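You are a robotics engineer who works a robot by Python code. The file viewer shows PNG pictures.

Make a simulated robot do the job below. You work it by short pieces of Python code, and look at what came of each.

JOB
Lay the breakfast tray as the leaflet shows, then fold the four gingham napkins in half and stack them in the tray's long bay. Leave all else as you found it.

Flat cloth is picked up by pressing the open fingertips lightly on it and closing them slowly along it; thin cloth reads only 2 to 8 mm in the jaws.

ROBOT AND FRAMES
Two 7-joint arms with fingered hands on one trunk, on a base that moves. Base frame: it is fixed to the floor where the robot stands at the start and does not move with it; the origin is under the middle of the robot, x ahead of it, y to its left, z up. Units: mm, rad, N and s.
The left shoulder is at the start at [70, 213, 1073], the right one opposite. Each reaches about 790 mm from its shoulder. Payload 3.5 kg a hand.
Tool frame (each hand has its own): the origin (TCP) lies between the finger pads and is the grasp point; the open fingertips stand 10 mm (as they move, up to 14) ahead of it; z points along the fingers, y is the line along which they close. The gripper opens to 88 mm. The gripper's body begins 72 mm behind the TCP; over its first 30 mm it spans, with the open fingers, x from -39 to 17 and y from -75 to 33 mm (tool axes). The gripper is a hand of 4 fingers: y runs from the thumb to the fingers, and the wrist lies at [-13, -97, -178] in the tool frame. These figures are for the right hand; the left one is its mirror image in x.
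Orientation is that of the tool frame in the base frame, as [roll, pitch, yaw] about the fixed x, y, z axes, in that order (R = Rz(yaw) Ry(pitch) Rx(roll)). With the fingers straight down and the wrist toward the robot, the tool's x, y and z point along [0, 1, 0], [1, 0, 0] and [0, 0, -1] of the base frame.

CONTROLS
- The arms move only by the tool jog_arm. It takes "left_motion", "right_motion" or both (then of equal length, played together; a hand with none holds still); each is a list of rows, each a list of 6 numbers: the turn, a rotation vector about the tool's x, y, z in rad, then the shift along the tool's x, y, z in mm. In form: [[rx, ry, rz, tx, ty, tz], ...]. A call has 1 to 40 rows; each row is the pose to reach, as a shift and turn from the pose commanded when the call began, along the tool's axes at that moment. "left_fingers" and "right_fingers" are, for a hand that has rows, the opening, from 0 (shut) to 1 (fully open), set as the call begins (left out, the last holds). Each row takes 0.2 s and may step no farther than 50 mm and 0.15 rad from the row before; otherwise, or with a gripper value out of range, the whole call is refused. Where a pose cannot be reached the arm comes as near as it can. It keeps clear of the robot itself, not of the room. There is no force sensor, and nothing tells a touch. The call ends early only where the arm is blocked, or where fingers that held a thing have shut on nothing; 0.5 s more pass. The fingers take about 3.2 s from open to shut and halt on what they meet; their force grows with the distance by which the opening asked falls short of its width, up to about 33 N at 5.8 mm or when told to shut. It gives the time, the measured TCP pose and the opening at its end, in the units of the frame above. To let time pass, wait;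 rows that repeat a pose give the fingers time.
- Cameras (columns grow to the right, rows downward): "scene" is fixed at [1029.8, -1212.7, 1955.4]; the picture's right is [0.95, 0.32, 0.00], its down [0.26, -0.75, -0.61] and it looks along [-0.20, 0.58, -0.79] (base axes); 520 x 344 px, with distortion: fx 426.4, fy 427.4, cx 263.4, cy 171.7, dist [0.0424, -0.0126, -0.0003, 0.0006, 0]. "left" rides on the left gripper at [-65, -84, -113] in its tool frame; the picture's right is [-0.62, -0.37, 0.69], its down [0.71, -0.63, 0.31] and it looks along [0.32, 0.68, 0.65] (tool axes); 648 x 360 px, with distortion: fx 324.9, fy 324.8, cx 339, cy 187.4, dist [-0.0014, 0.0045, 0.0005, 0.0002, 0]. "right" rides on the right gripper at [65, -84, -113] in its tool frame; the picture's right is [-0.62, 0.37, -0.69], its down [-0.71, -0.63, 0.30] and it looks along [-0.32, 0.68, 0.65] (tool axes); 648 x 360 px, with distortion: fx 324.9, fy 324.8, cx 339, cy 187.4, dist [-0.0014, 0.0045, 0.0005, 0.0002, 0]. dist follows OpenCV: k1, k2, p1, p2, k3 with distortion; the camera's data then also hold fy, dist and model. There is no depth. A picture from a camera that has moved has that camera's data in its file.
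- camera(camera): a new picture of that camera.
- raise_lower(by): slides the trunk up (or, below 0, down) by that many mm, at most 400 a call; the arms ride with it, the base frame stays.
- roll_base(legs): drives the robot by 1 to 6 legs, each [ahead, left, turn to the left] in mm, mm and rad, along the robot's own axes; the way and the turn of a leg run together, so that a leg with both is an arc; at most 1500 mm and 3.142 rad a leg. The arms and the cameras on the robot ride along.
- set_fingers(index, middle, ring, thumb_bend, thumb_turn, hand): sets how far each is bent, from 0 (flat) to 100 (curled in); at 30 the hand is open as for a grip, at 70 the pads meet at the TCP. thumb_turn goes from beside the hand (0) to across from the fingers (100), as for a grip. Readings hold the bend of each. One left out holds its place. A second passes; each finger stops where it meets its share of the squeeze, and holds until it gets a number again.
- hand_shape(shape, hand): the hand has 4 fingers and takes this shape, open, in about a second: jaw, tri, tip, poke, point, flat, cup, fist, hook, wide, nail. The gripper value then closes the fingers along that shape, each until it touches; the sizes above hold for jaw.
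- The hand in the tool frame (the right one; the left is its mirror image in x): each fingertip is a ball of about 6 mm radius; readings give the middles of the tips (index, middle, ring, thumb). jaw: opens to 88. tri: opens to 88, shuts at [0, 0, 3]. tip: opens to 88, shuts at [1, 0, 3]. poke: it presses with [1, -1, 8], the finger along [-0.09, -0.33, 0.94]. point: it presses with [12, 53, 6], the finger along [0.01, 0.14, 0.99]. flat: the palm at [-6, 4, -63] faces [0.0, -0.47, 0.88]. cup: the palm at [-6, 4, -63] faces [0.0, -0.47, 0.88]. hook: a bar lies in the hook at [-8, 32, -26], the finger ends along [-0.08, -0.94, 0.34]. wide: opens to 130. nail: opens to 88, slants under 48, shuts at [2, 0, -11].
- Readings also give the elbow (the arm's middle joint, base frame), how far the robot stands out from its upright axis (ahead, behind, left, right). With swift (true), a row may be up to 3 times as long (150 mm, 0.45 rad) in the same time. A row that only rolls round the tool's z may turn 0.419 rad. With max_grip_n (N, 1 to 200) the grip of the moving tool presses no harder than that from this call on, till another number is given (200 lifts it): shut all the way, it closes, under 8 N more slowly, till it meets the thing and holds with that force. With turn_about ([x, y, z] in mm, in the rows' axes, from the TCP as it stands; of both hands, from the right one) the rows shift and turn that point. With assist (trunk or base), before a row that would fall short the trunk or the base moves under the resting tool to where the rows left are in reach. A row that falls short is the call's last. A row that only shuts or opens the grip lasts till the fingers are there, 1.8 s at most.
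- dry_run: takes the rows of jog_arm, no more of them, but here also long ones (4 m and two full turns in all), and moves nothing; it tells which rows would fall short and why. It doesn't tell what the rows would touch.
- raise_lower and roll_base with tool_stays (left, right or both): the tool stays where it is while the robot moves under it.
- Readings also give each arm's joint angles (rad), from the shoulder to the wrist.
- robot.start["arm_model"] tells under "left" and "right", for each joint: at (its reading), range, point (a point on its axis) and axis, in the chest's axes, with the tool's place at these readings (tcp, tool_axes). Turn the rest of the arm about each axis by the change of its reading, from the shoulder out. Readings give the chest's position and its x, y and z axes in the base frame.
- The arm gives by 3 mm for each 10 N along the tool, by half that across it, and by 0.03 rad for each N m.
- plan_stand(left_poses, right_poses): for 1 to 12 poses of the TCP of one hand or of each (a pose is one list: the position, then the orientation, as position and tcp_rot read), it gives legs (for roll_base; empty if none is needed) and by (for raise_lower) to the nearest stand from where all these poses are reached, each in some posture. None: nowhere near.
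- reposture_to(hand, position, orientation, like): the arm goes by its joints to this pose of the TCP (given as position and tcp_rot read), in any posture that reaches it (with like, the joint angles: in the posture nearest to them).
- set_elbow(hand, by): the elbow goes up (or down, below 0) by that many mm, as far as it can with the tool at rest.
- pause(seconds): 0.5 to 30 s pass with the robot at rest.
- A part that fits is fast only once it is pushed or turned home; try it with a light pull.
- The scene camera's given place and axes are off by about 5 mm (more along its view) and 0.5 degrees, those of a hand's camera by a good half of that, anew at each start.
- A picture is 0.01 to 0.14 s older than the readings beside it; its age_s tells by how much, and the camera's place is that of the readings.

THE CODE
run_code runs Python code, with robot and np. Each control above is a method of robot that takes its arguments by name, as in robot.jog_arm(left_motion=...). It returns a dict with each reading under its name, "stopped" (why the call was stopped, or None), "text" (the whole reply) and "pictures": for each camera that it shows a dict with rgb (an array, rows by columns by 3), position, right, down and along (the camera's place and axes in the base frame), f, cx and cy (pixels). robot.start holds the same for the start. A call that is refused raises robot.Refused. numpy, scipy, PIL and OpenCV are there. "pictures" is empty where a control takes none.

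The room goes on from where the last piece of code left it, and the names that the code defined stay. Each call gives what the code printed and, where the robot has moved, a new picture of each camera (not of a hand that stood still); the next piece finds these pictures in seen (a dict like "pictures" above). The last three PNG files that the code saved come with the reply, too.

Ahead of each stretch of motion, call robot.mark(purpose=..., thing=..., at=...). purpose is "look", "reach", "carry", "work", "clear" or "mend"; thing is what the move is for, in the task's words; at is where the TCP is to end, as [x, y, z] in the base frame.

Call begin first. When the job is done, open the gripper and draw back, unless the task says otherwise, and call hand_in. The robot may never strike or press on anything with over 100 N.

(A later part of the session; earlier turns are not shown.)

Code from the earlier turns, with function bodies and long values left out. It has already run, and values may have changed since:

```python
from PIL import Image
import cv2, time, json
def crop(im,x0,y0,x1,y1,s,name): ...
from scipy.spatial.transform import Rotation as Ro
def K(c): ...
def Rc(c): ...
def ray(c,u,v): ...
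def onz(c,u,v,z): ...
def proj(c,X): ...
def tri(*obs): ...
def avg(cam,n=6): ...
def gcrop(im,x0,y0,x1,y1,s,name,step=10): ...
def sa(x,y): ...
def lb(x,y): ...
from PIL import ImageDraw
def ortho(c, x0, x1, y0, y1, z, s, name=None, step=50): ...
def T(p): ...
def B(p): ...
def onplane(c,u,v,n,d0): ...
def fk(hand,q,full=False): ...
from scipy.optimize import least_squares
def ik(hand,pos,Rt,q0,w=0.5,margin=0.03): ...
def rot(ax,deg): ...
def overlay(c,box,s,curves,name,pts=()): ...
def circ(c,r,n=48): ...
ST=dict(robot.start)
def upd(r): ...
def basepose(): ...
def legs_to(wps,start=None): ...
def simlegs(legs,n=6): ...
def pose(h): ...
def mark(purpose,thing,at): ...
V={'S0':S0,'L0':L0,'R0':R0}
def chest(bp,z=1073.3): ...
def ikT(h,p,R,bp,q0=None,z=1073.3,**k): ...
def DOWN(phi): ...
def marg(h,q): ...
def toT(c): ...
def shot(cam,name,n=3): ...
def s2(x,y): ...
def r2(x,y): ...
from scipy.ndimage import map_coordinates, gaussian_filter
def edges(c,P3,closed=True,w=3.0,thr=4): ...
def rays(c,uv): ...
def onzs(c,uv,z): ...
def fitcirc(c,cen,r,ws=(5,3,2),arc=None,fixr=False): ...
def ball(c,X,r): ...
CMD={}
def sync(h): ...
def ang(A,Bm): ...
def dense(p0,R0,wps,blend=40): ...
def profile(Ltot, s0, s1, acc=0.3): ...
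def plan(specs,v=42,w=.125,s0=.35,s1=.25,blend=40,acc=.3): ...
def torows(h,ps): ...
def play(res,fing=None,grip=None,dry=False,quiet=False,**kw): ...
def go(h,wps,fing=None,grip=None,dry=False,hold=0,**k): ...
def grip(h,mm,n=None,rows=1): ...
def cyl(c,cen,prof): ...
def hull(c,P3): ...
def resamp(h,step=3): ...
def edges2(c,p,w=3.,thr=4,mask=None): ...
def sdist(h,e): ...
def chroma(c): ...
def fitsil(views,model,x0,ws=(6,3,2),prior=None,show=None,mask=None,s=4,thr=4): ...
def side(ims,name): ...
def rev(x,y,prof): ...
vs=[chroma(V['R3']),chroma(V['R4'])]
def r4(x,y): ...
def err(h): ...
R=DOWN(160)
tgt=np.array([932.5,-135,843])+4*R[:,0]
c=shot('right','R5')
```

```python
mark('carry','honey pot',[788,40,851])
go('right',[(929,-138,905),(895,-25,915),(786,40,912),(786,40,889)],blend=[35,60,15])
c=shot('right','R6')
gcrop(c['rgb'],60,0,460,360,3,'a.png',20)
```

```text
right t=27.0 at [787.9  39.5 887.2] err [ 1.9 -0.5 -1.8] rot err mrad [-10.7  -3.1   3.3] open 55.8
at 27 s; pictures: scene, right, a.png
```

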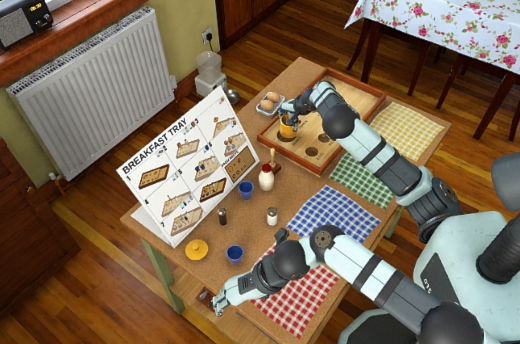

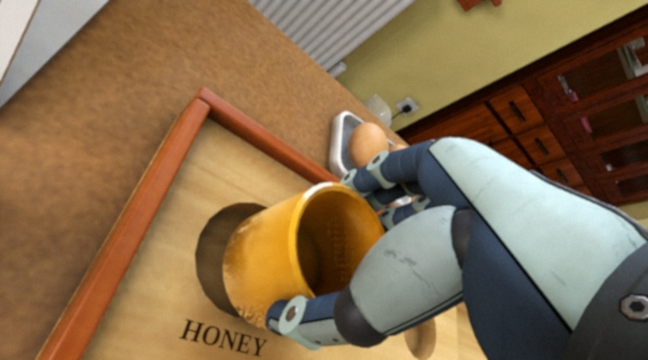

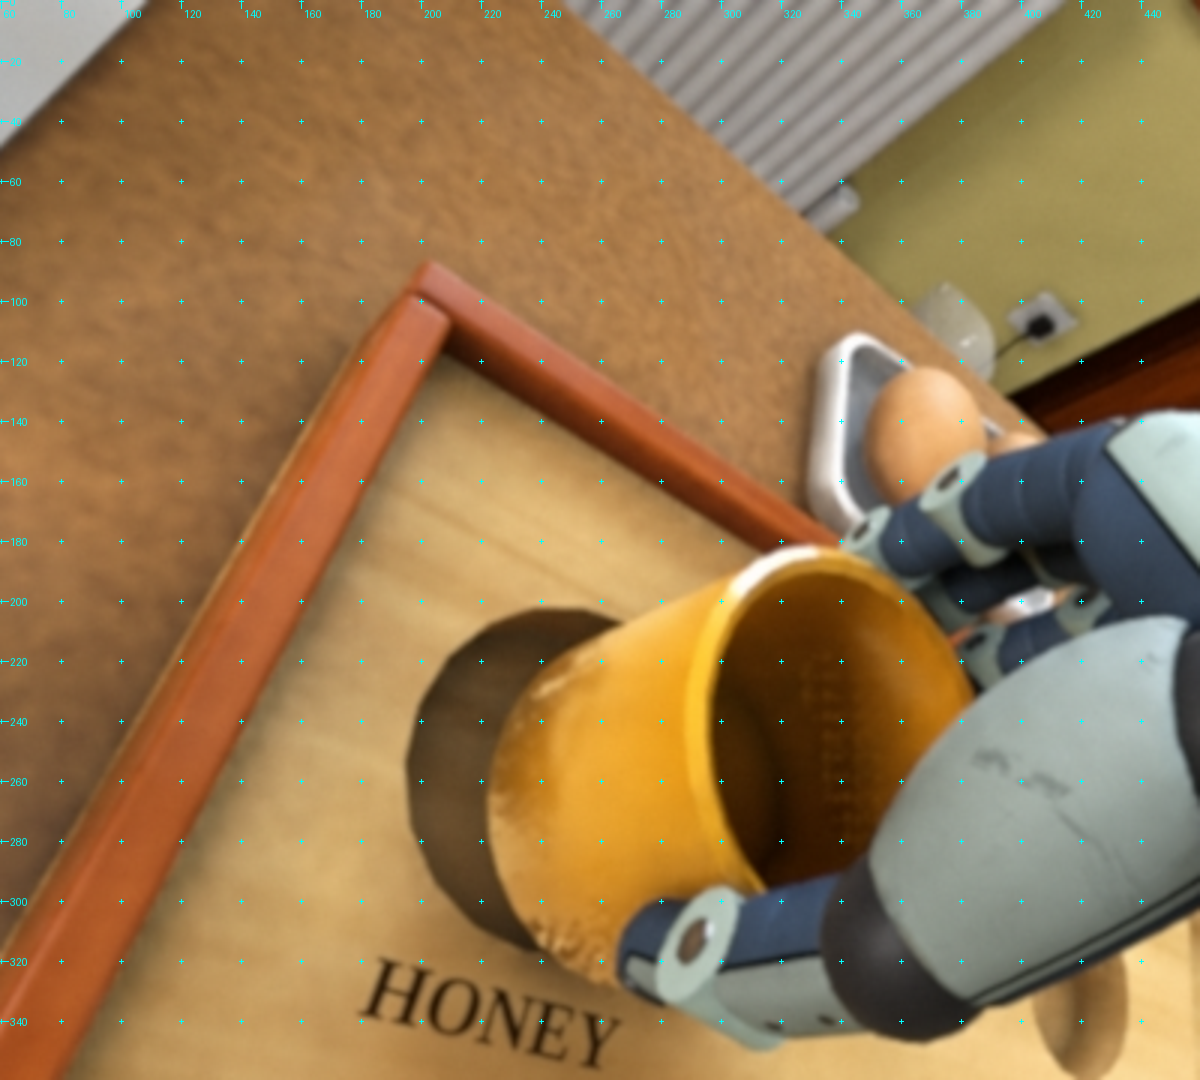

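```python
c=V['R6']
def circ_pts(c,uv,z):
    X=onzs(c,uv,z)[:,:2];s=least_squares(lambda x:np.linalg.norm(X-x[:2],axis=1)-x[2],[*X.mean(0),20],loss='cauchy',f_scale=.3);return s.x,np.median(abs(s.fun))
def trace(c,pts,w=3):
    from scipy.interpolate import splprep,splev
    tck,u=splprep(np.array(pts,float).T,s=0,k=min(3,len(pts)-1));p=np.array(splev(np.linspace(0,1,60),tck)).T
    return edges2(c,p,w)[1:-1]
eh=trace(c,[r4(*p) for p in[(600,613),(545,607),(480,628),(425,690),(406,770),(420,850),(470,910),(525,945)]])
ed=trace(c,[r4(*p) for p in[(1035,1010),(1048,1050),(1080,1078),(1112,1068),(1127,1030),(1124,975)]])
for z in(818,822,826,830): print(z,circ_pts(c,eh,z),circ_pts(c,ed,z))
er=trace(c,[r4(*p) for p in[(752,880),(722,810),(710,730),(722,650),(760,595),(820,572),(880,590),(935,640),(968,695)]])
for z in(895,900,905): print('rim inner',z,circ_pts(c,er,z))
e4=trace(V['R4'],[r4(*p) for p in[(560,885),(510,830),(488,760),(497,690),(545,640),(600,628),(660,650),(710,710),(728,775),(715,840)]])
for z in(855,860,865): print('R4 rim inner',z,circ_pts(V['R4'],e4,z))
def s3(x,y): return (120+x/4-.5,y/4-.5)
e3=trace(V['R3'],[s3(*p) for p in[(255,1420),(250,1360),(270,1290),(330,1222),(410,1197),(480,1220),(525,1275),(538,1325)]])
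for z in(855,860,865): print('R3 rim inner',z,circ_pts(V['R3'],e3,z))
for k,(a,b) in {'traycorner':(r4(430,261),r4(957,330))}.items(): print(k,tri((V['R6'],*a),(V['R4'],*b)))
```

```text
818 (array([780.7,  39.7,  35.2]), np.float64(0.09978134391775839)) (array([784.5, 216.8,  25.6]), np.float64(0.11131509410574836))
822 (array([782.1,  37.8,  34.4]), np.float64(0.09782041224321247)) (array([785.8, 211. ,  25.1]), np.float64(0.10902876182995058))
826 (array([783.5,  35.9,  33.7]), np.float64(0.09584865055098746)) (array([787.1, 205.2,  24.5]), np.float64(0.10673496987144127))
830 (array([784.9,  34. ,  32.9]), np.float64(0.09386598485946607)) (array([788.4, 199.4,  24. ]), np.float64(0.10443364432159186))
rim inner 895 (array([787.9,  46.7,  28.6]), np.float64(0.10554744401401805))
rim inner 900 (array([790.5,  42.2,  27.2]), np.float64(0.10096104894738289))
rim inner 905 (array([793.2,  37.7,  25.9]), np.float64(0.09631225949648226))
R4 rim inner 855 (array([ 930.8, -136. ,   27.8]), np.float64(0.05547500435260844))
R4 rim inner 860 (array([ 932.6, -138.6,   27. ]), np.float64(0.054076578177639334))
R4 rim inner 865 (array([ 934.4, -141.2,   26.2]), np.float64(0.052664473222069574))
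R3 rim inner 855 (array([ 929.8, -136. ,   27.9]), np.float64(0.06253498889526021))
R3 rim inner 860 (array([ 932.1, -136.5,   27.4]), np.float64(0.06192961401833408))
R3 rim inner 865 (array([ 934.4, -137. ,   26.8]), np.float64(0.062310340628870975))
traycorner (array([702.1, -29.7, 831.8]), [2.6340705553724435, 2.6340705553724257])
at 27 s; pictures: none, as the robot has not moved
```

```python
p0=CMD['right'][0]
go('right',[p0+[-8.2,-4.7,-8],p0+[-8.2,-4.7,-22]],v=10,blend=4)
c=shot('right','R7')
gcrop(c['rgb'],160,140,400,360,5,'a.png',20)
```

```text
right t=28.4 at [779.9  34.6 865. ] err [ 2.1 -0.7 -2. ] rot err mrad [-11.4  -5.    3.3] open 55.8
at 28 s; pictures: scene, right, a.png
```

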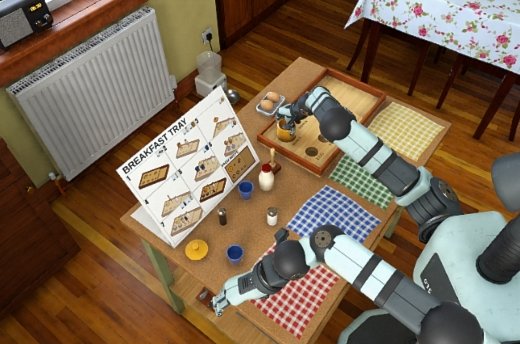

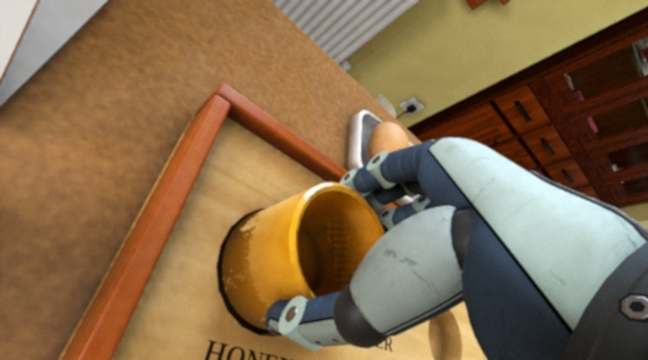

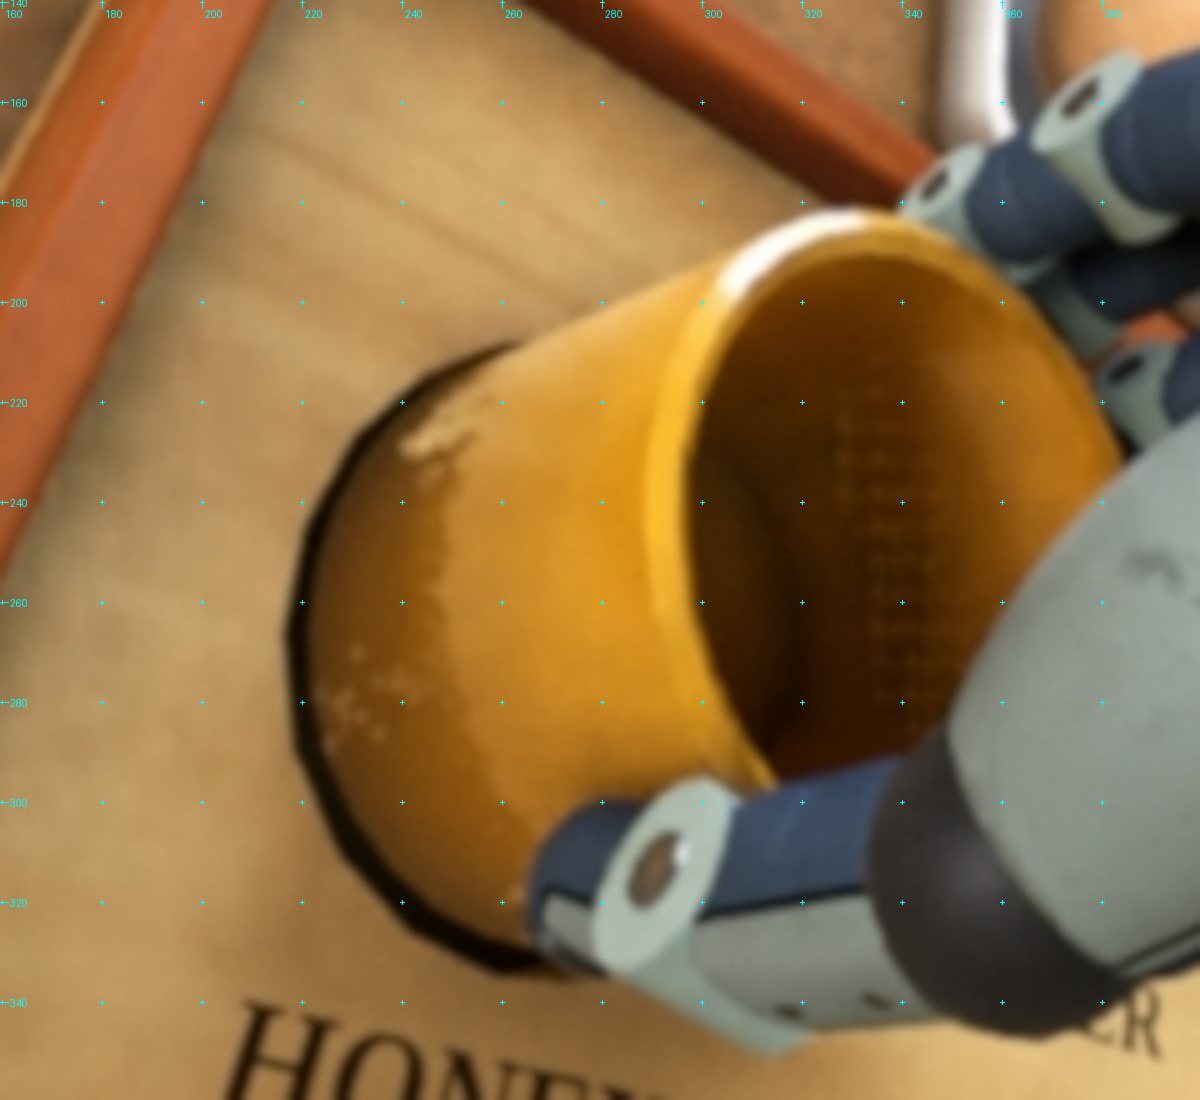

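```python
cv=[circ([786.3,32.6,826-d],34.6) for d in(0,14,18,22)]
a=overlay(V['L2'],(395,70,455,130),9,cv,None)
cv=[circ([788.8,41.2,826-d],34.6) for d in(0,14,18,22)]
b=overlay(V['L1'],(550,45,648,130),7,cv,None)
side([a,b],'a.png')
cv=[circ([787.8,211.7,826-d],26.5) for d in(0,14,18,22)]
a=overlay(V['L2'],(480,148,548,210),9,cv,None)
cv=[circ([904.4,102.8,826-d],22.4) for d in(0,14,18,22)]
b=overlay(V['L2'],(372,170,412,212),12,cv,None)
side([a,b],'b.png')
```

```text
at 28 s; pictures: a.png, b.png
```

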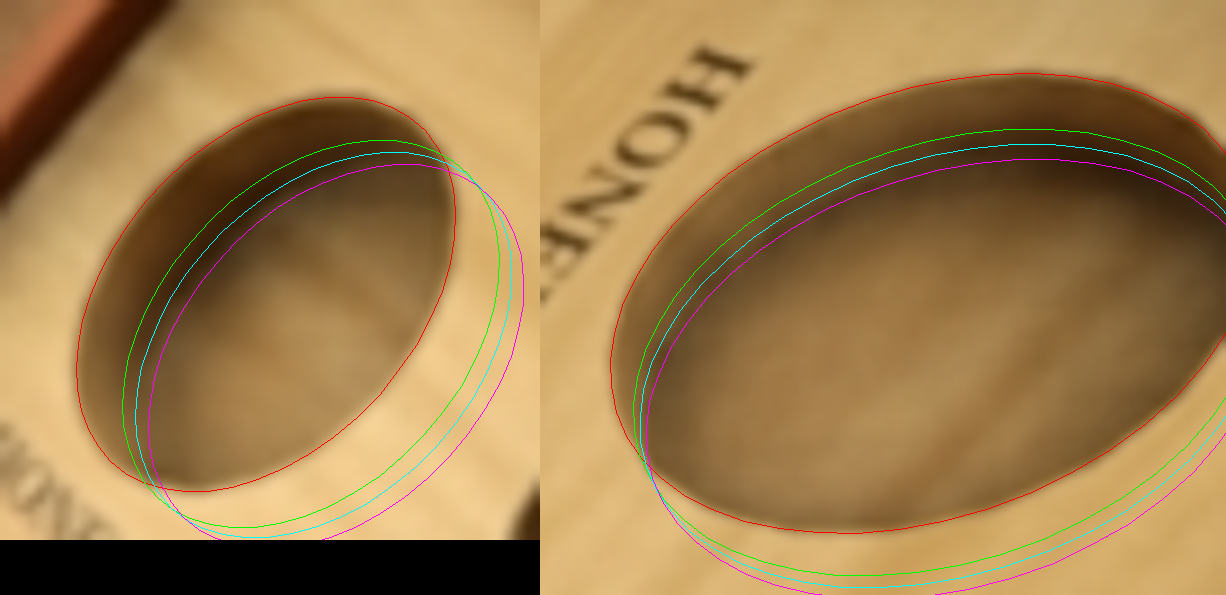

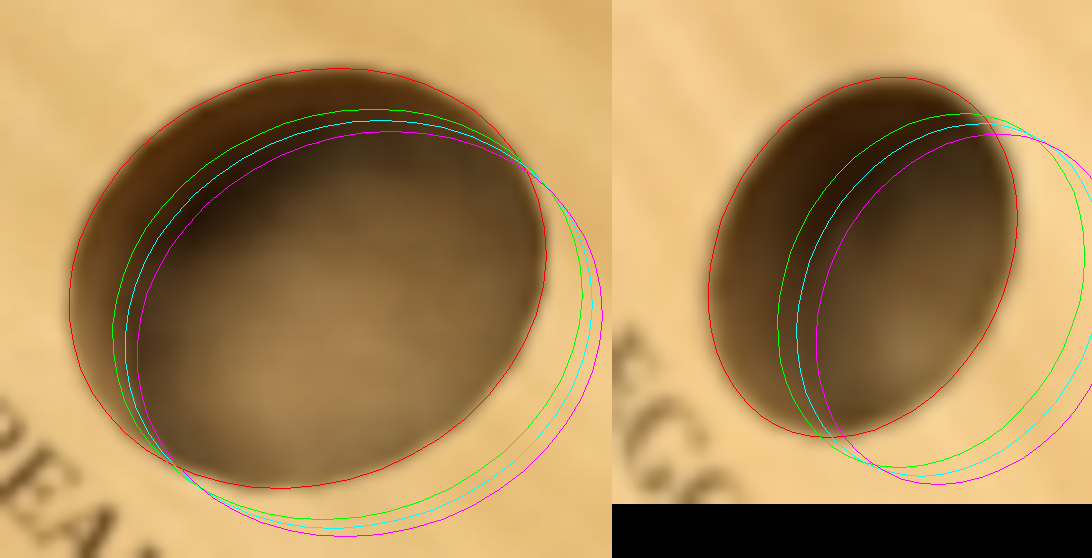

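```python
p0=CMD['right'][0]
go('right',[p0+[0.3,0,-17]],v=8)
c=shot('right','R8')
mark('clear','honey pot',[778,35,905])
grip('right',80)
c2=shot('right','R9')
side([Image.fromarray(x['rgb'][140:360,180:420]).resize((720,660),Image.BICUBIC) for x in(c,c2)],'a.png')
```

```text
right t=29.7 at [780.2  34.5 851.4] err [ 2.1 -0.8  1.4] rot err mrad [-9.7 -0.3  3.3] open 54.7
right t=31.0 at [780.1  34.4 848.3] err [ 2.  -0.9 -1.7] rot err mrad [-11.4  -5.    3.3] open 79.7
at 31 s; pictures: scene, right, a.png
```

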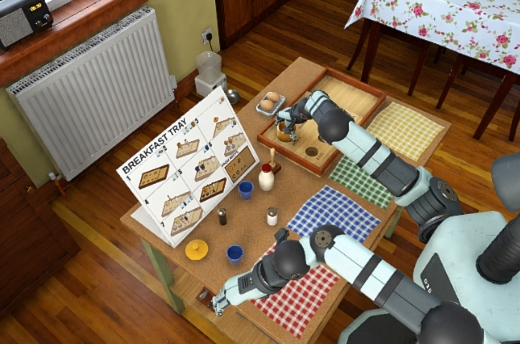

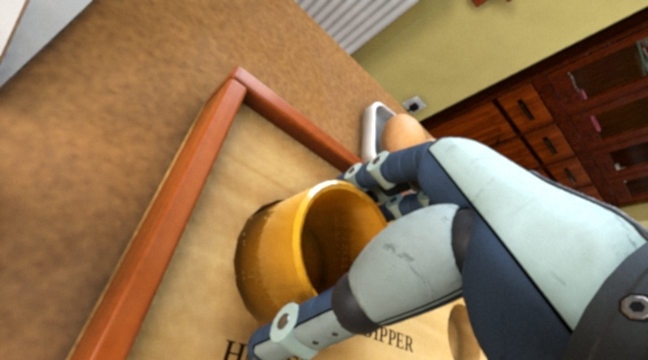

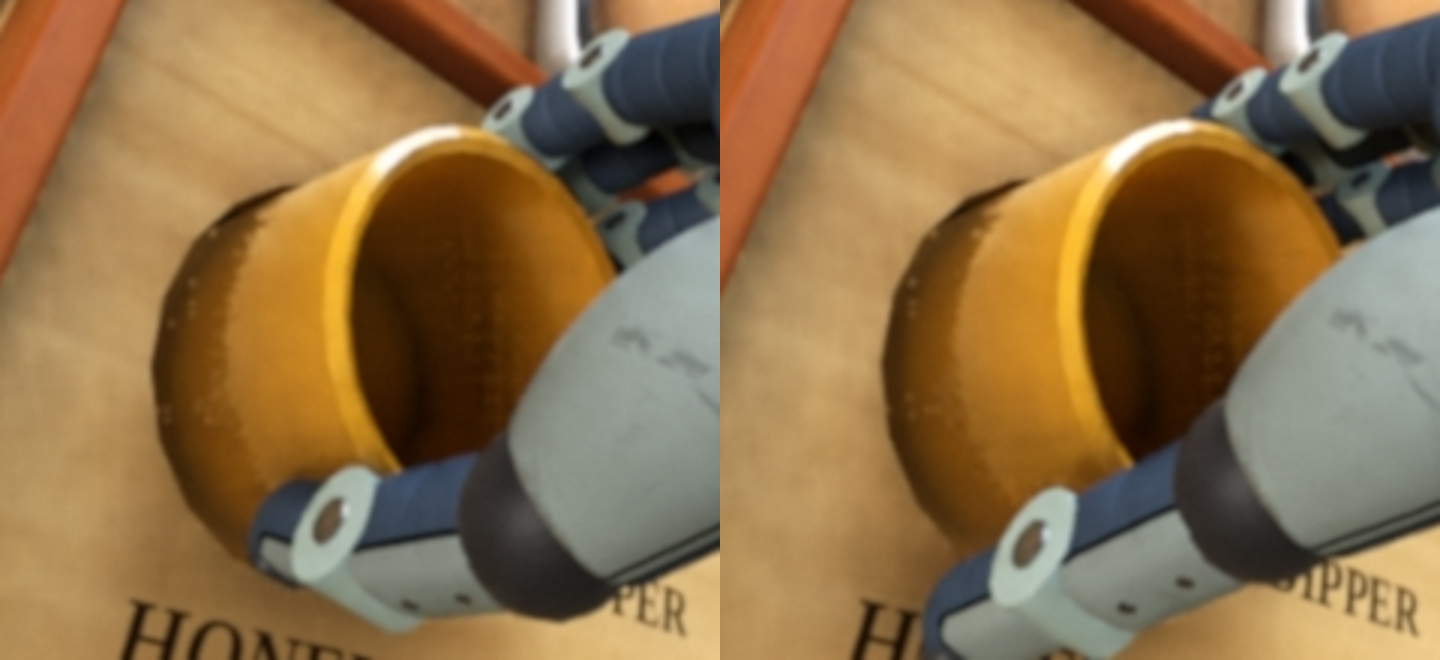

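```python
r=upd(robot.hand_shape(shape='tri',hand='right'));print(ST['right_fingertips'],ST['right_bend'])
mark('reach','cream bottle',[848,-166,887])
go('right',[(779,35,945),((845,-165,965),DOWN(180)),(846,-165,925)],fing=55,blend=[45,30])
print(ST['right_fingertips'],ST['right_bend'])
c=shot('right','R10')
gcrop(c['rgb'],60,0,460,360,3,'a.png',20)
```

```text
[[7.3, 46.8, 2.5], [-8.1, 50.7, 3.0], [-21.6, -3.1, -41.0], [3.0, -56.1, -0.3]] [31.0, 30.0, 91.0, 34.0, 95.0]
right t=34.7 at [ 848.3 -165.6  925.6] err [ 2.3 -0.6  0.6] rot err mrad [-9.  -8.6  0.3] open 55.0
[[6.9, 33.2, 4.9], [-6.4, 32.7, 3.2], [-21.1, -6.0, -46.3], [1.1, -34.9, 1.8]] [44.0, 45.0, 95.0, 46.0, 99.0]
at 35 s; pictures: scene, right, a.png
```

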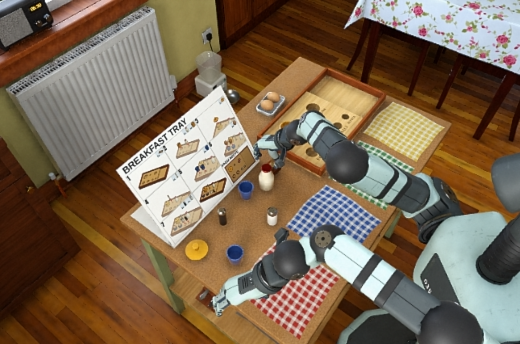

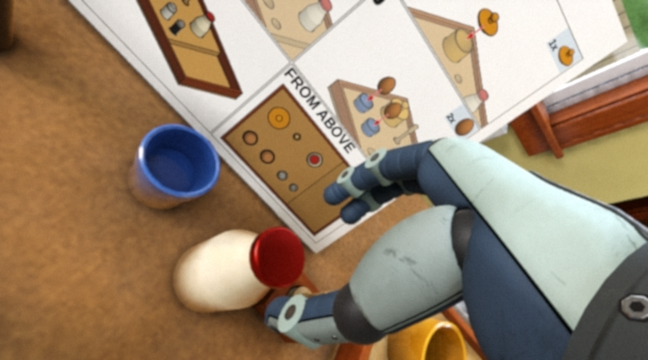

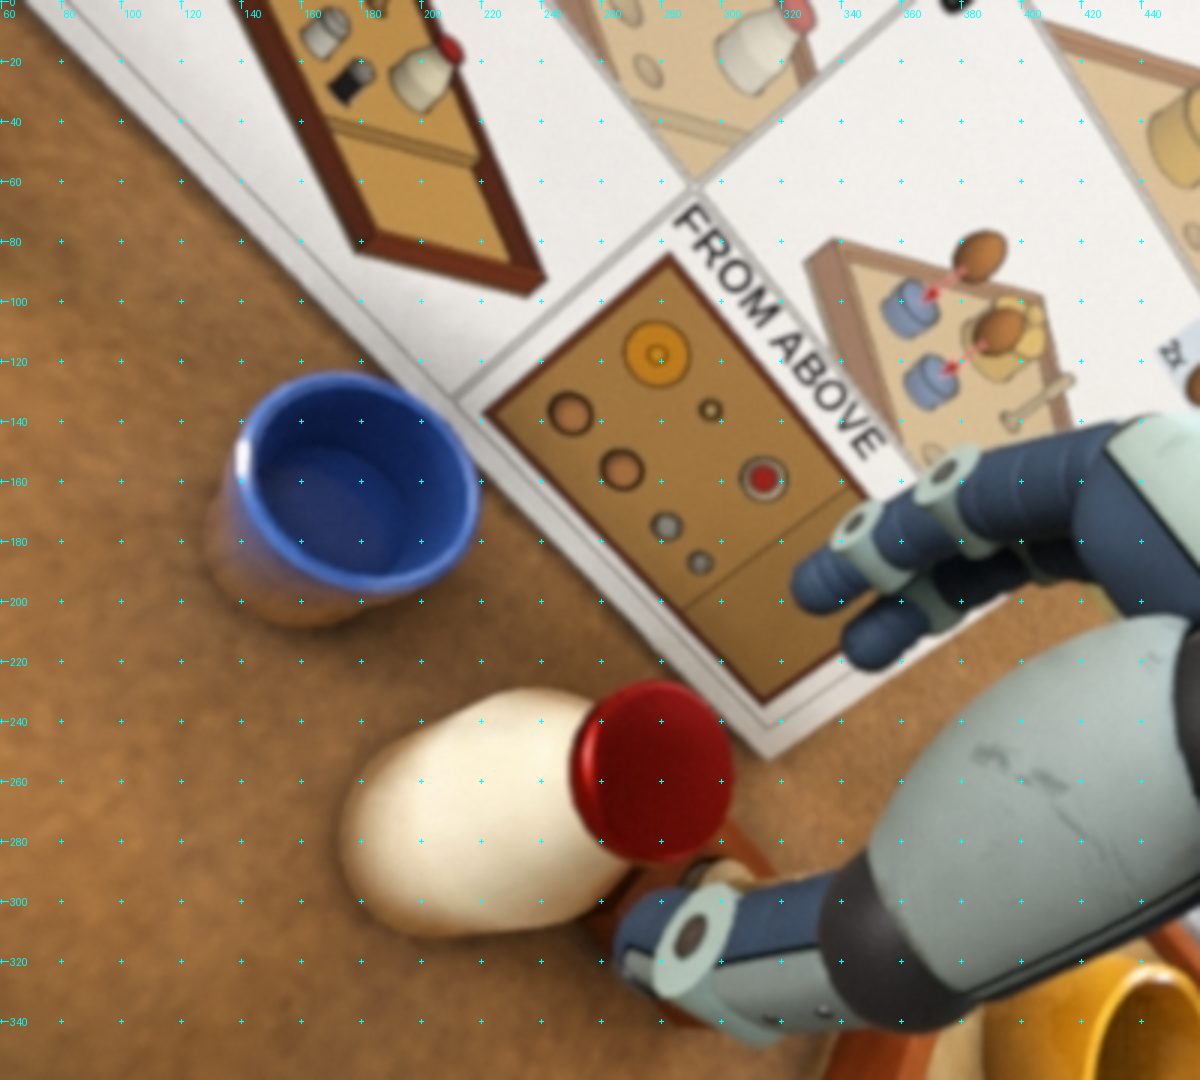

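```python
sift=cv2.SIFT_create(contrastThreshold=0.008)
HM=np.full((360,648),255,np.uint8)
cv2.fillPoly(HM,[np.array([[235,360],[255,285],[325,275],[345,230],[312,200],[335,155],[430,130],[470,132],[648,225],[648,360]])],0)
def feats(c,mask):
    if 'kp' not in c:
        g=cv2.resize(cv2.cvtColor(c['rgb'],cv2.COLOR_RGB2GRAY),None,fx=2,fy=2,interpolation=cv2.INTER_CUBIC)
        kp,de=sift.detectAndCompute(g,cv2.resize(mask,None,fx=2,fy=2,interpolation=cv2.INTER_NEAREST));c['kp']=(np.array([k.pt for k in kp])-.25+.5)/2-.5;c['de']=de
    return c['kp'],c['de']
def epi(a,b,ua,ub):
    da,db=rays(a,ua),rays(b,ub);t=b['position']-a['position'];n1=np.cross(t,da);n2=np.cross(t,db)
    return (n1*db).sum(1)/np.sqrt((n1**2).sum(1)+(n2**2).sum(1))*325*1.414
def tris(a,b,ua,ub):
    da,db=rays(a,ua),rays(b,ub);t=b['position']-a['position'];cc=(da*db).sum(1)
    s=((da@t)-cc*(db@t))/(1-cc**2);u=(cc*(da@t)-(db@t))/(1-cc**2)
    return (a['position']+da*s[:,None]+b['position']+db*u[:,None])/2
def match(a,b,mask,tol=10):
    ka,da=feats(a,mask);kb,db=feats(b,mask)
    m=[x for x,y in cv2.BFMatcher().knnMatch(da,db,k=2) if x.distance<.72*y.distance]
    if not m: return np.zeros((0,2)),np.zeros((0,2))
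    ua=ka[[x.queryIdx for x in m]];ub=kb[[x.trainIdx for x in m]];ok=abs(epi(a,b,ua,ub))<tol
    return ua[ok],ub[ok]
names=['R3','R4','R5','R6','R7','R9','R10'];M={}
for i,a in enumerate(names):
    for b in names[i+1:]:
        ua,ub=match(V[a],V[b],HM)
        if len(ua)>=8:
            M[a,b]=(ua,ub);X=tris(V[a],V[b],ua,ub);tb=(abs(X[:,2]-796)<9)
            print(a,b,len(ua),'epi %.2f'%np.median(epi(V[a],V[b],ua,ub)),'table n',tb.sum(),np.median(X[tb,2]) if tb.any() else '')
def corr(c,x):
    p,R=c['tool'];d=dict(c);dR=R@Ro.from_rotvec(x[3:6]/1000).as_matrix()@R.T
    d['position']=c['position']+R@x[:3]
    for k in('right','down','along'):d[k]=dR@c[k]
    return d
def f(x): 
    C={k:corr(V[k],x) for k in names}
    return np.concatenate([epi(C[a],C[b],*m)*min(1,(30/len(m[0]))**.5) for (a,b),m in M.items()]+[x[:3]/2.5,x[3:]/5])
s=least_squares(f,np.zeros(6),loss='cauchy',f_scale=.7);print(s.x,np.median(abs(f(np.zeros(6)))),np.median(abs(s.fun)), np.sqrt(np.diag(np.linalg.inv(s.jac.T@s.jac))))
XC=s.x
for (a,b),m in M.items():
    A_,B_=corr(V[a],XC),corr(V[b],XC);X=tris(A_,B_,*m);tb=(abs(X[:,2]-796)<9);print(a,b,'epi %.2f'%np.median(epi(A_,B_,*m)),np.median(X[tb,2]) if tb.any() else '')
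```

```text
R3 R4 47 epi 0.43 table n 41 800.3179147395241
R3 R5 40 epi 1.43 table n 35 801.6013074810556
R3 R10 43 epi 0.99 table n 37 798.3641497306379
R4 R5 286 epi 1.38 table n 189 794.9507165466646
R4 R6 73 epi 0.38 table n 2 802.6373869060797
R4 R7 61 epi -0.16 table n 3 801.7398969053502
R4 R9 74 epi -0.29 table n 2 798.5578341208213
R4 R10 77 epi 1.83 table n 46 797.2870935761305
R5 R6 35 epi 1.60 table n 4 794.2478639707965
R5 R7 43 epi 1.22 table n 8 790.3829297354055
R5 R9 49 epi 0.57 table n 1 801.2085577943385
R5 R10 22 epi 3.80 table n 17 796.1234119551409
R6 R7 474 epi 0.35 table n 239 791.3770834931048
R6 R9 391 epi 0.64 table n 258 792.3466332643039
R7 R9 458 epi 0.31 table n 290 794.4163303595756
[  5.5  -1.6  -0.2  -2.2 -16.8 -19. ] 0.19583857023847356 0.09388681500141458 [0.6 0.6 2.5 1.8 1.7 1.4]
R3 R4 epi -0.03 795.3825330240527
R3 R5 epi -0.14 795.1722262002083
R3 R10 epi 0.22 800.4533528873087
R4 R5 epi 0.24 795.8828435542245
R4 R6 epi 0.26 
R4 R7 epi 0.16 802.7319142983645
R4 R9 epi 0.14 799.1908392948012
R4 R10 epi -0.14 798.2238743111994
R5 R6 epi 0.80 801.7371778795896
R5 R7 epi 0.66 
R5 R9 epi 0.35 794.7185386001954
R5 R10 epi 0.04 797.4381130486835
R6 R7 epi 0.10 792.0404063447439
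R6 R9 epi 0.07 793.2695767697508
R7 R9 epi 0.02 795.0372130144865
at 35 s; pictures: none, as the robot has not moved
```

```python
def hm(p):
    u,v=int(round(p[0])),int(round(p[1]));return not(0<=u<648 and 0<=v<360) or HM[v,u]==0
cream=lambda x:[rev(x[0],x[1],[(x[2]-1,x[3]),(x[2],x[3]-1),(x[2]-7,x[3])]),rev(x[0],x[1],[(x[4],x[5]-4),(x[4]+5,x[5]),(x[6],x[5]),(x[2]-10,12)])]
for vs in (['R10'],['R4'],['R5'],['R4','R5','R10']):
    print(vs,fitsil([chroma(V[k]) for k in vs],cream,[848,-166,893,14.6,796,24.3,846],prior=[0,0,0,0,100,0,0] if len(vs)>1 else [0,0,0,100,0,100,0],show='a.png',mask=hm))
cupm=lambda x:[rev(x[0],x[1],[(x[2]-1,x[3]),(x[2],x[3]-1),(x[4],x[5])]),rev(x[0],x[1],[(x[2],x[6])])]
print('cup',fitsil([chroma(V[k]) for k in('R4','R10')],cupm,[821,-236,843,25,796,18,22],prior=[0,0,0,0,100,0,0],show='b.png'))
```

```text
['R10'] (array([ 849.2, -168.9,  896.5,   14.6,  810.4,   24.3,  849.4]), 0.35035618823297554)
['R4'] (array([ 850.9, -167.2,  895.8,   14.6,  799.9,   24.3,  849.4]), 0.25461232535805)
['R5'] (array([ 850.8, -166. ,  893.1,   14.6,  797.2,   24.3,  846.4]), 0.34670855678771406)
['R4', 'R5', 'R10'] (array([ 847.8, -165.5,  891.8,   14.7,  796. ,   25.2,  845.9]), 0.8732306262151397)
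cup (array([ 817.9, -237.2,  841. ,   24.9,  796. ,   17.1,   24.4]), 0.5707576402781415)
at 35 s; pictures: a.png, b.png
```

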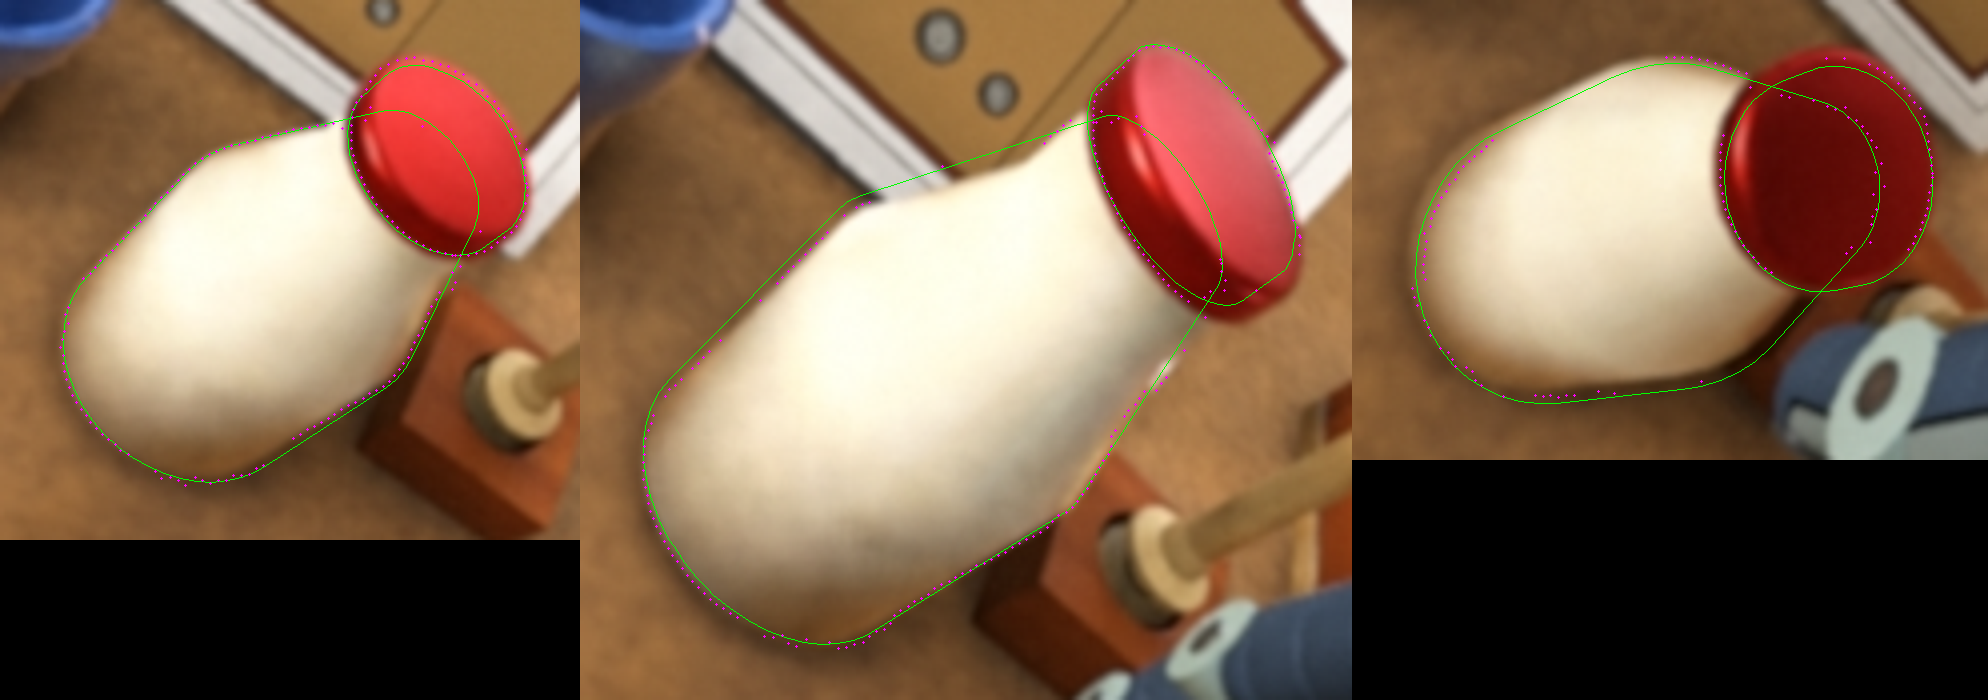

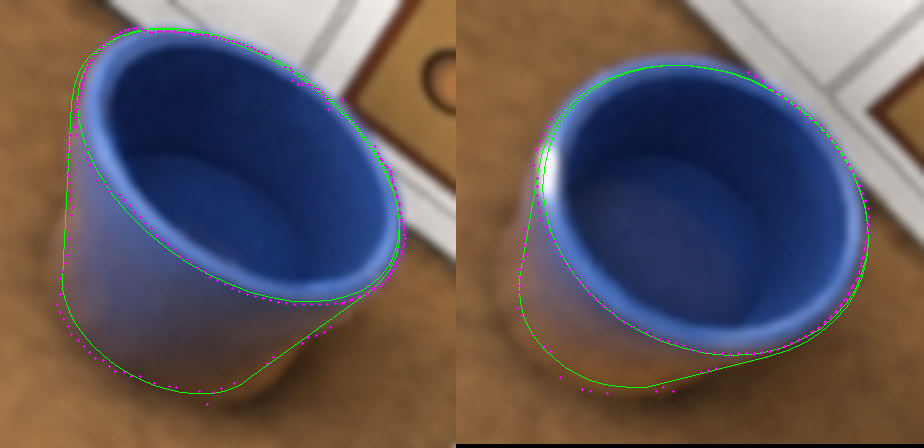

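```python
go('right',[np.array([846.8,-168,884])-err('right')],v=20)
grip('right',10,12)
print(ST['right_fingertips'],ST['right_bend'])
c=shot('right','R11')
gcrop(c['rgb'],160,140,400,360,4,'a.png',20)
```

```text
right t=36.2 at [ 846.9 -167.6  884.2] err [ 2.3 -0.2  0.8] rot err mrad [-10.  -10.6  -3.7] open 55.0
right t=37.9 at [ 847.2 -167.8  883.7] err [ 2.6 -0.4  0.3] rot err mrad [-10.  -10.6  -1.7] open 23.5
[[8.2, 16.0, 2.7], [-7.1, 16.2, 3.0], [-21.0, -5.9, -51.0], [-0.7, -18.8, 2.0]] [61.0, 60.0, 98.0, 58.0, 100.0]
at 38 s; pictures: scene, right, a.png
```

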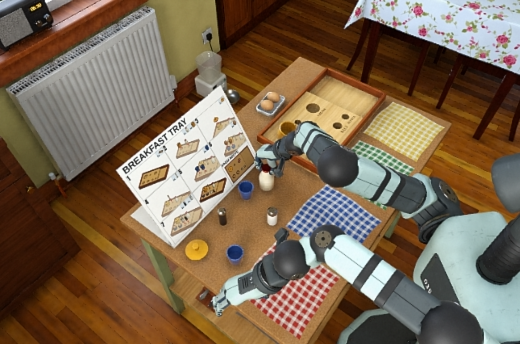

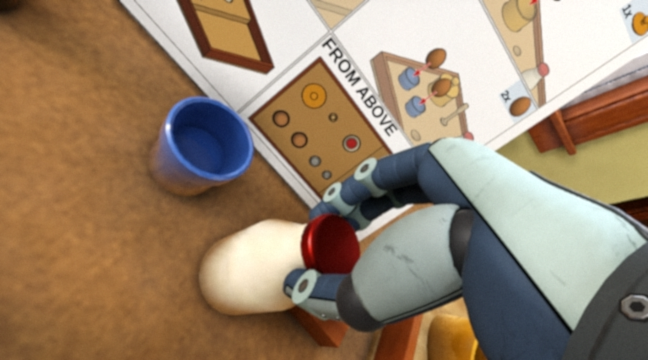

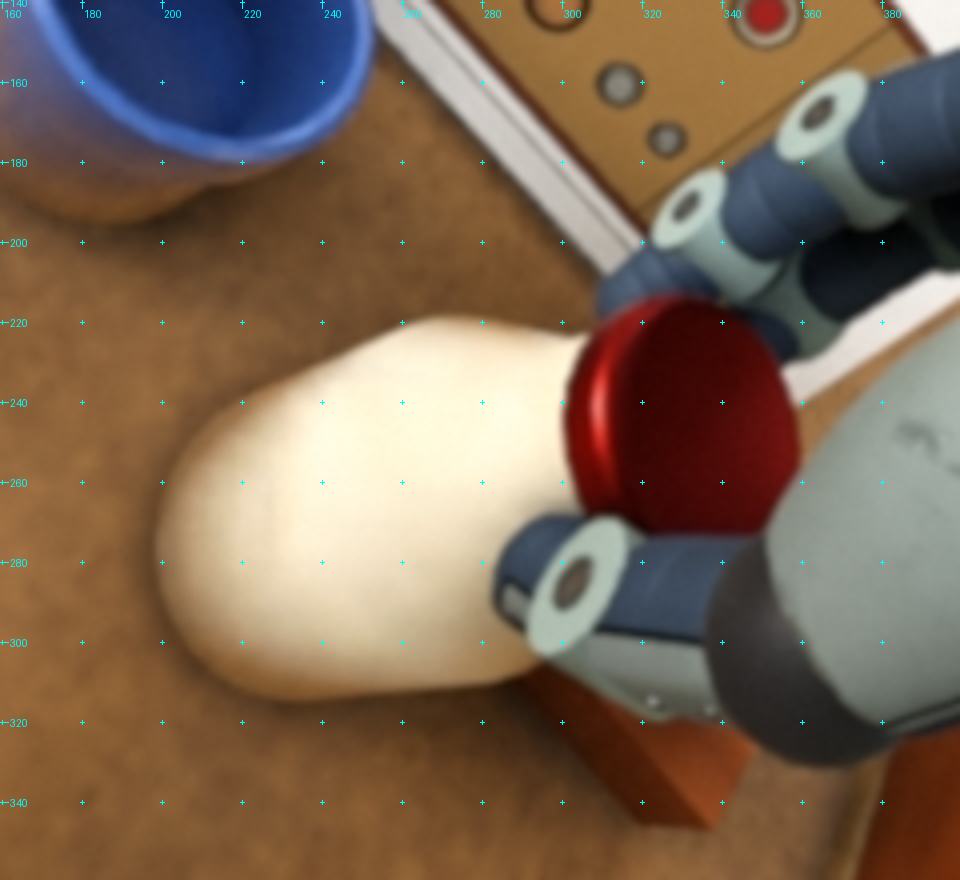

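```python
mark('carry','cream bottle',[783,217,893])
wp=[(847,-168,925),((915,-110,950),DOWN(170)),((875,110,952),DOWN(150)),((781,217,948),DOWN(140)),(781,217,926)]
go('right',wp,blend=[25,60,70,15],dry=True)
go('right',wp,blend=[25,60,70,15])
c=shot('right','R12')
gcrop(c['rgb'],60,0,460,360,3,'a.png',20)
```

```text
15 rows: every row is in reach
right fingertips at the last pose, as now bent (base frame): [[796.0, -19.0, 920.0], [808.0, -10.0, 920.0], [832.0, -22.0, 974.0], [822.0, -45.0, 921.0]]
right t=41.4 at [782.3 217.2 922.9] err [ 1.3  0.2 -3.1] rot err mrad [-6.3 -5.9  0.4] open 21.1
at 41 s; pictures: scene, right, a.png
```

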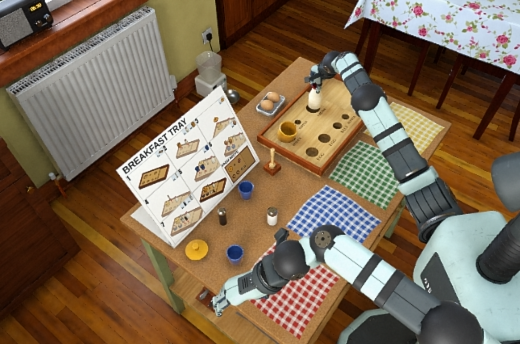

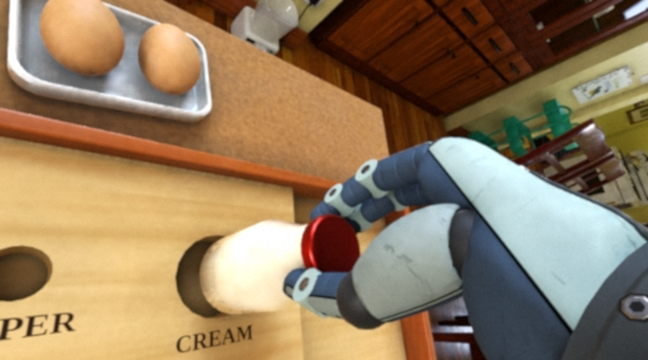

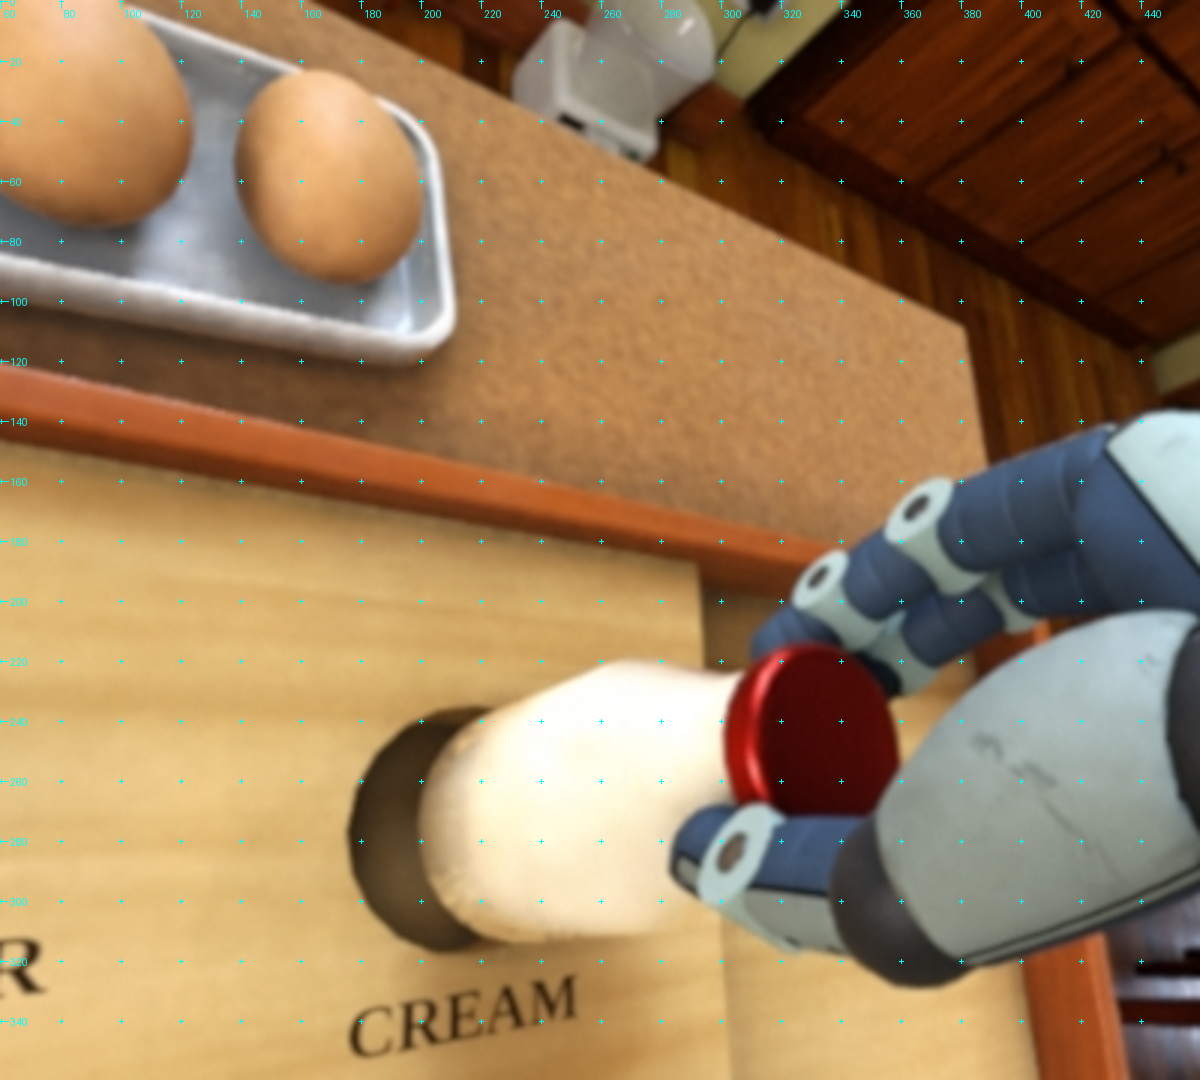

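```python
c=V['R12']
eh=trace(c,[r4(*p) for p in[(490,708),(440,712),(390,742),(358,790),(349,840),(362,895),(400,938),(445,952),(470,948)]])
ed=trace(c,[(2,249),(20,245),(40,249),(51,263),(48,281),(30,295),(8,301)])
eb=trace(c,[r4(*p) for p in[(470,728),(435,770),(420,820),(428,870),(460,915),(510,939)]])
for z in(816,820,824): print(z,circ_pts(c,eh,z),circ_pts(c,ed,z))
for z in(834,838,842): print('foot',z,circ_pts(c,eb,z))
print(fitsil([chroma(c)],cream,[783,217,932,15,834,24.3,886],prior=[0,0,0,0,100,0,0],show='a.png',mask=hm))
print(fitsil([chroma(V['R11'])],cream,[847,-167,893,15,795,24.3,847],prior=[0,0,0,0,100,0,0],show='b.png',mask=hm))
```

```text
816 (array([782. , 214.9,  27.2]), np.float64(0.08734508943345887)) (array([776.3, 115.8,  12.8]), np.float64(0.038427492538559704))
820 (array([782.4, 213. ,  26.7]), np.float64(0.08551658230179271)) (array([776.8, 115.8,  12.6]), np.float64(0.03772632141254384))
824 (array([782.8, 211.2,  26.2]), np.float64(0.08354752966644341)) (array([777.3, 115.8,  12.3]), np.float64(0.03702536444558291))
foot 834 (array([783. , 220.4,  25.4]), np.float64(0.0727731000673657))
foot 838 (array([783.4, 218.3,  24.9]), np.float64(0.07145698496627872))
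foot 842 (array([783.8, 216.2,  24.4]), np.float64(0.07013333784305686))
(array([783.6, 217.1, 933.4,  15.5, 834. ,  24.5, 882.8]), 0.3107548732355978)
(array([ 849. , -167.9,  893.1,   13.7,  795. ,   23.9,  846.2]), 0.28634916006378397)
at 41 s; pictures: a.png, b.png
```

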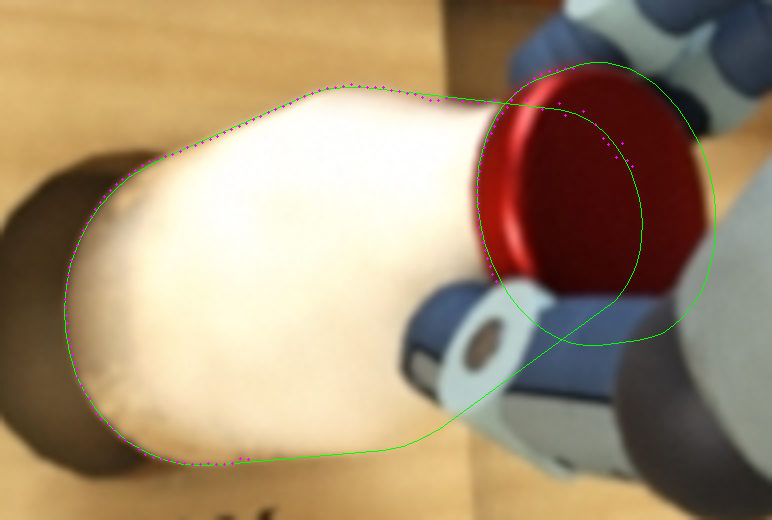

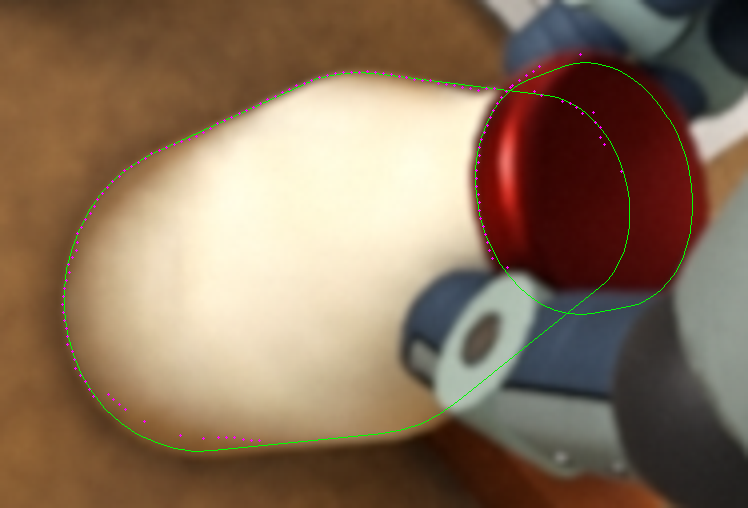

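```python
p0=CMD['right'][0].copy()
go('right',[p0+[-1.1,-4.6,-7],p0+[-1.1,-4.6,-32]],v=9,blend=4)
c=shot('right','R13')
gcrop(c['rgb'],160,160,400,360,4,'a.png',20)
```

```text
right t=43.0 at [781.2 211.6 893. ] err [ 1.3 -0.8 -1. ] rot err mrad [-5.6 -5.2  0.4] open 21.1
at 43 s; pictures: scene, right, a.png
```

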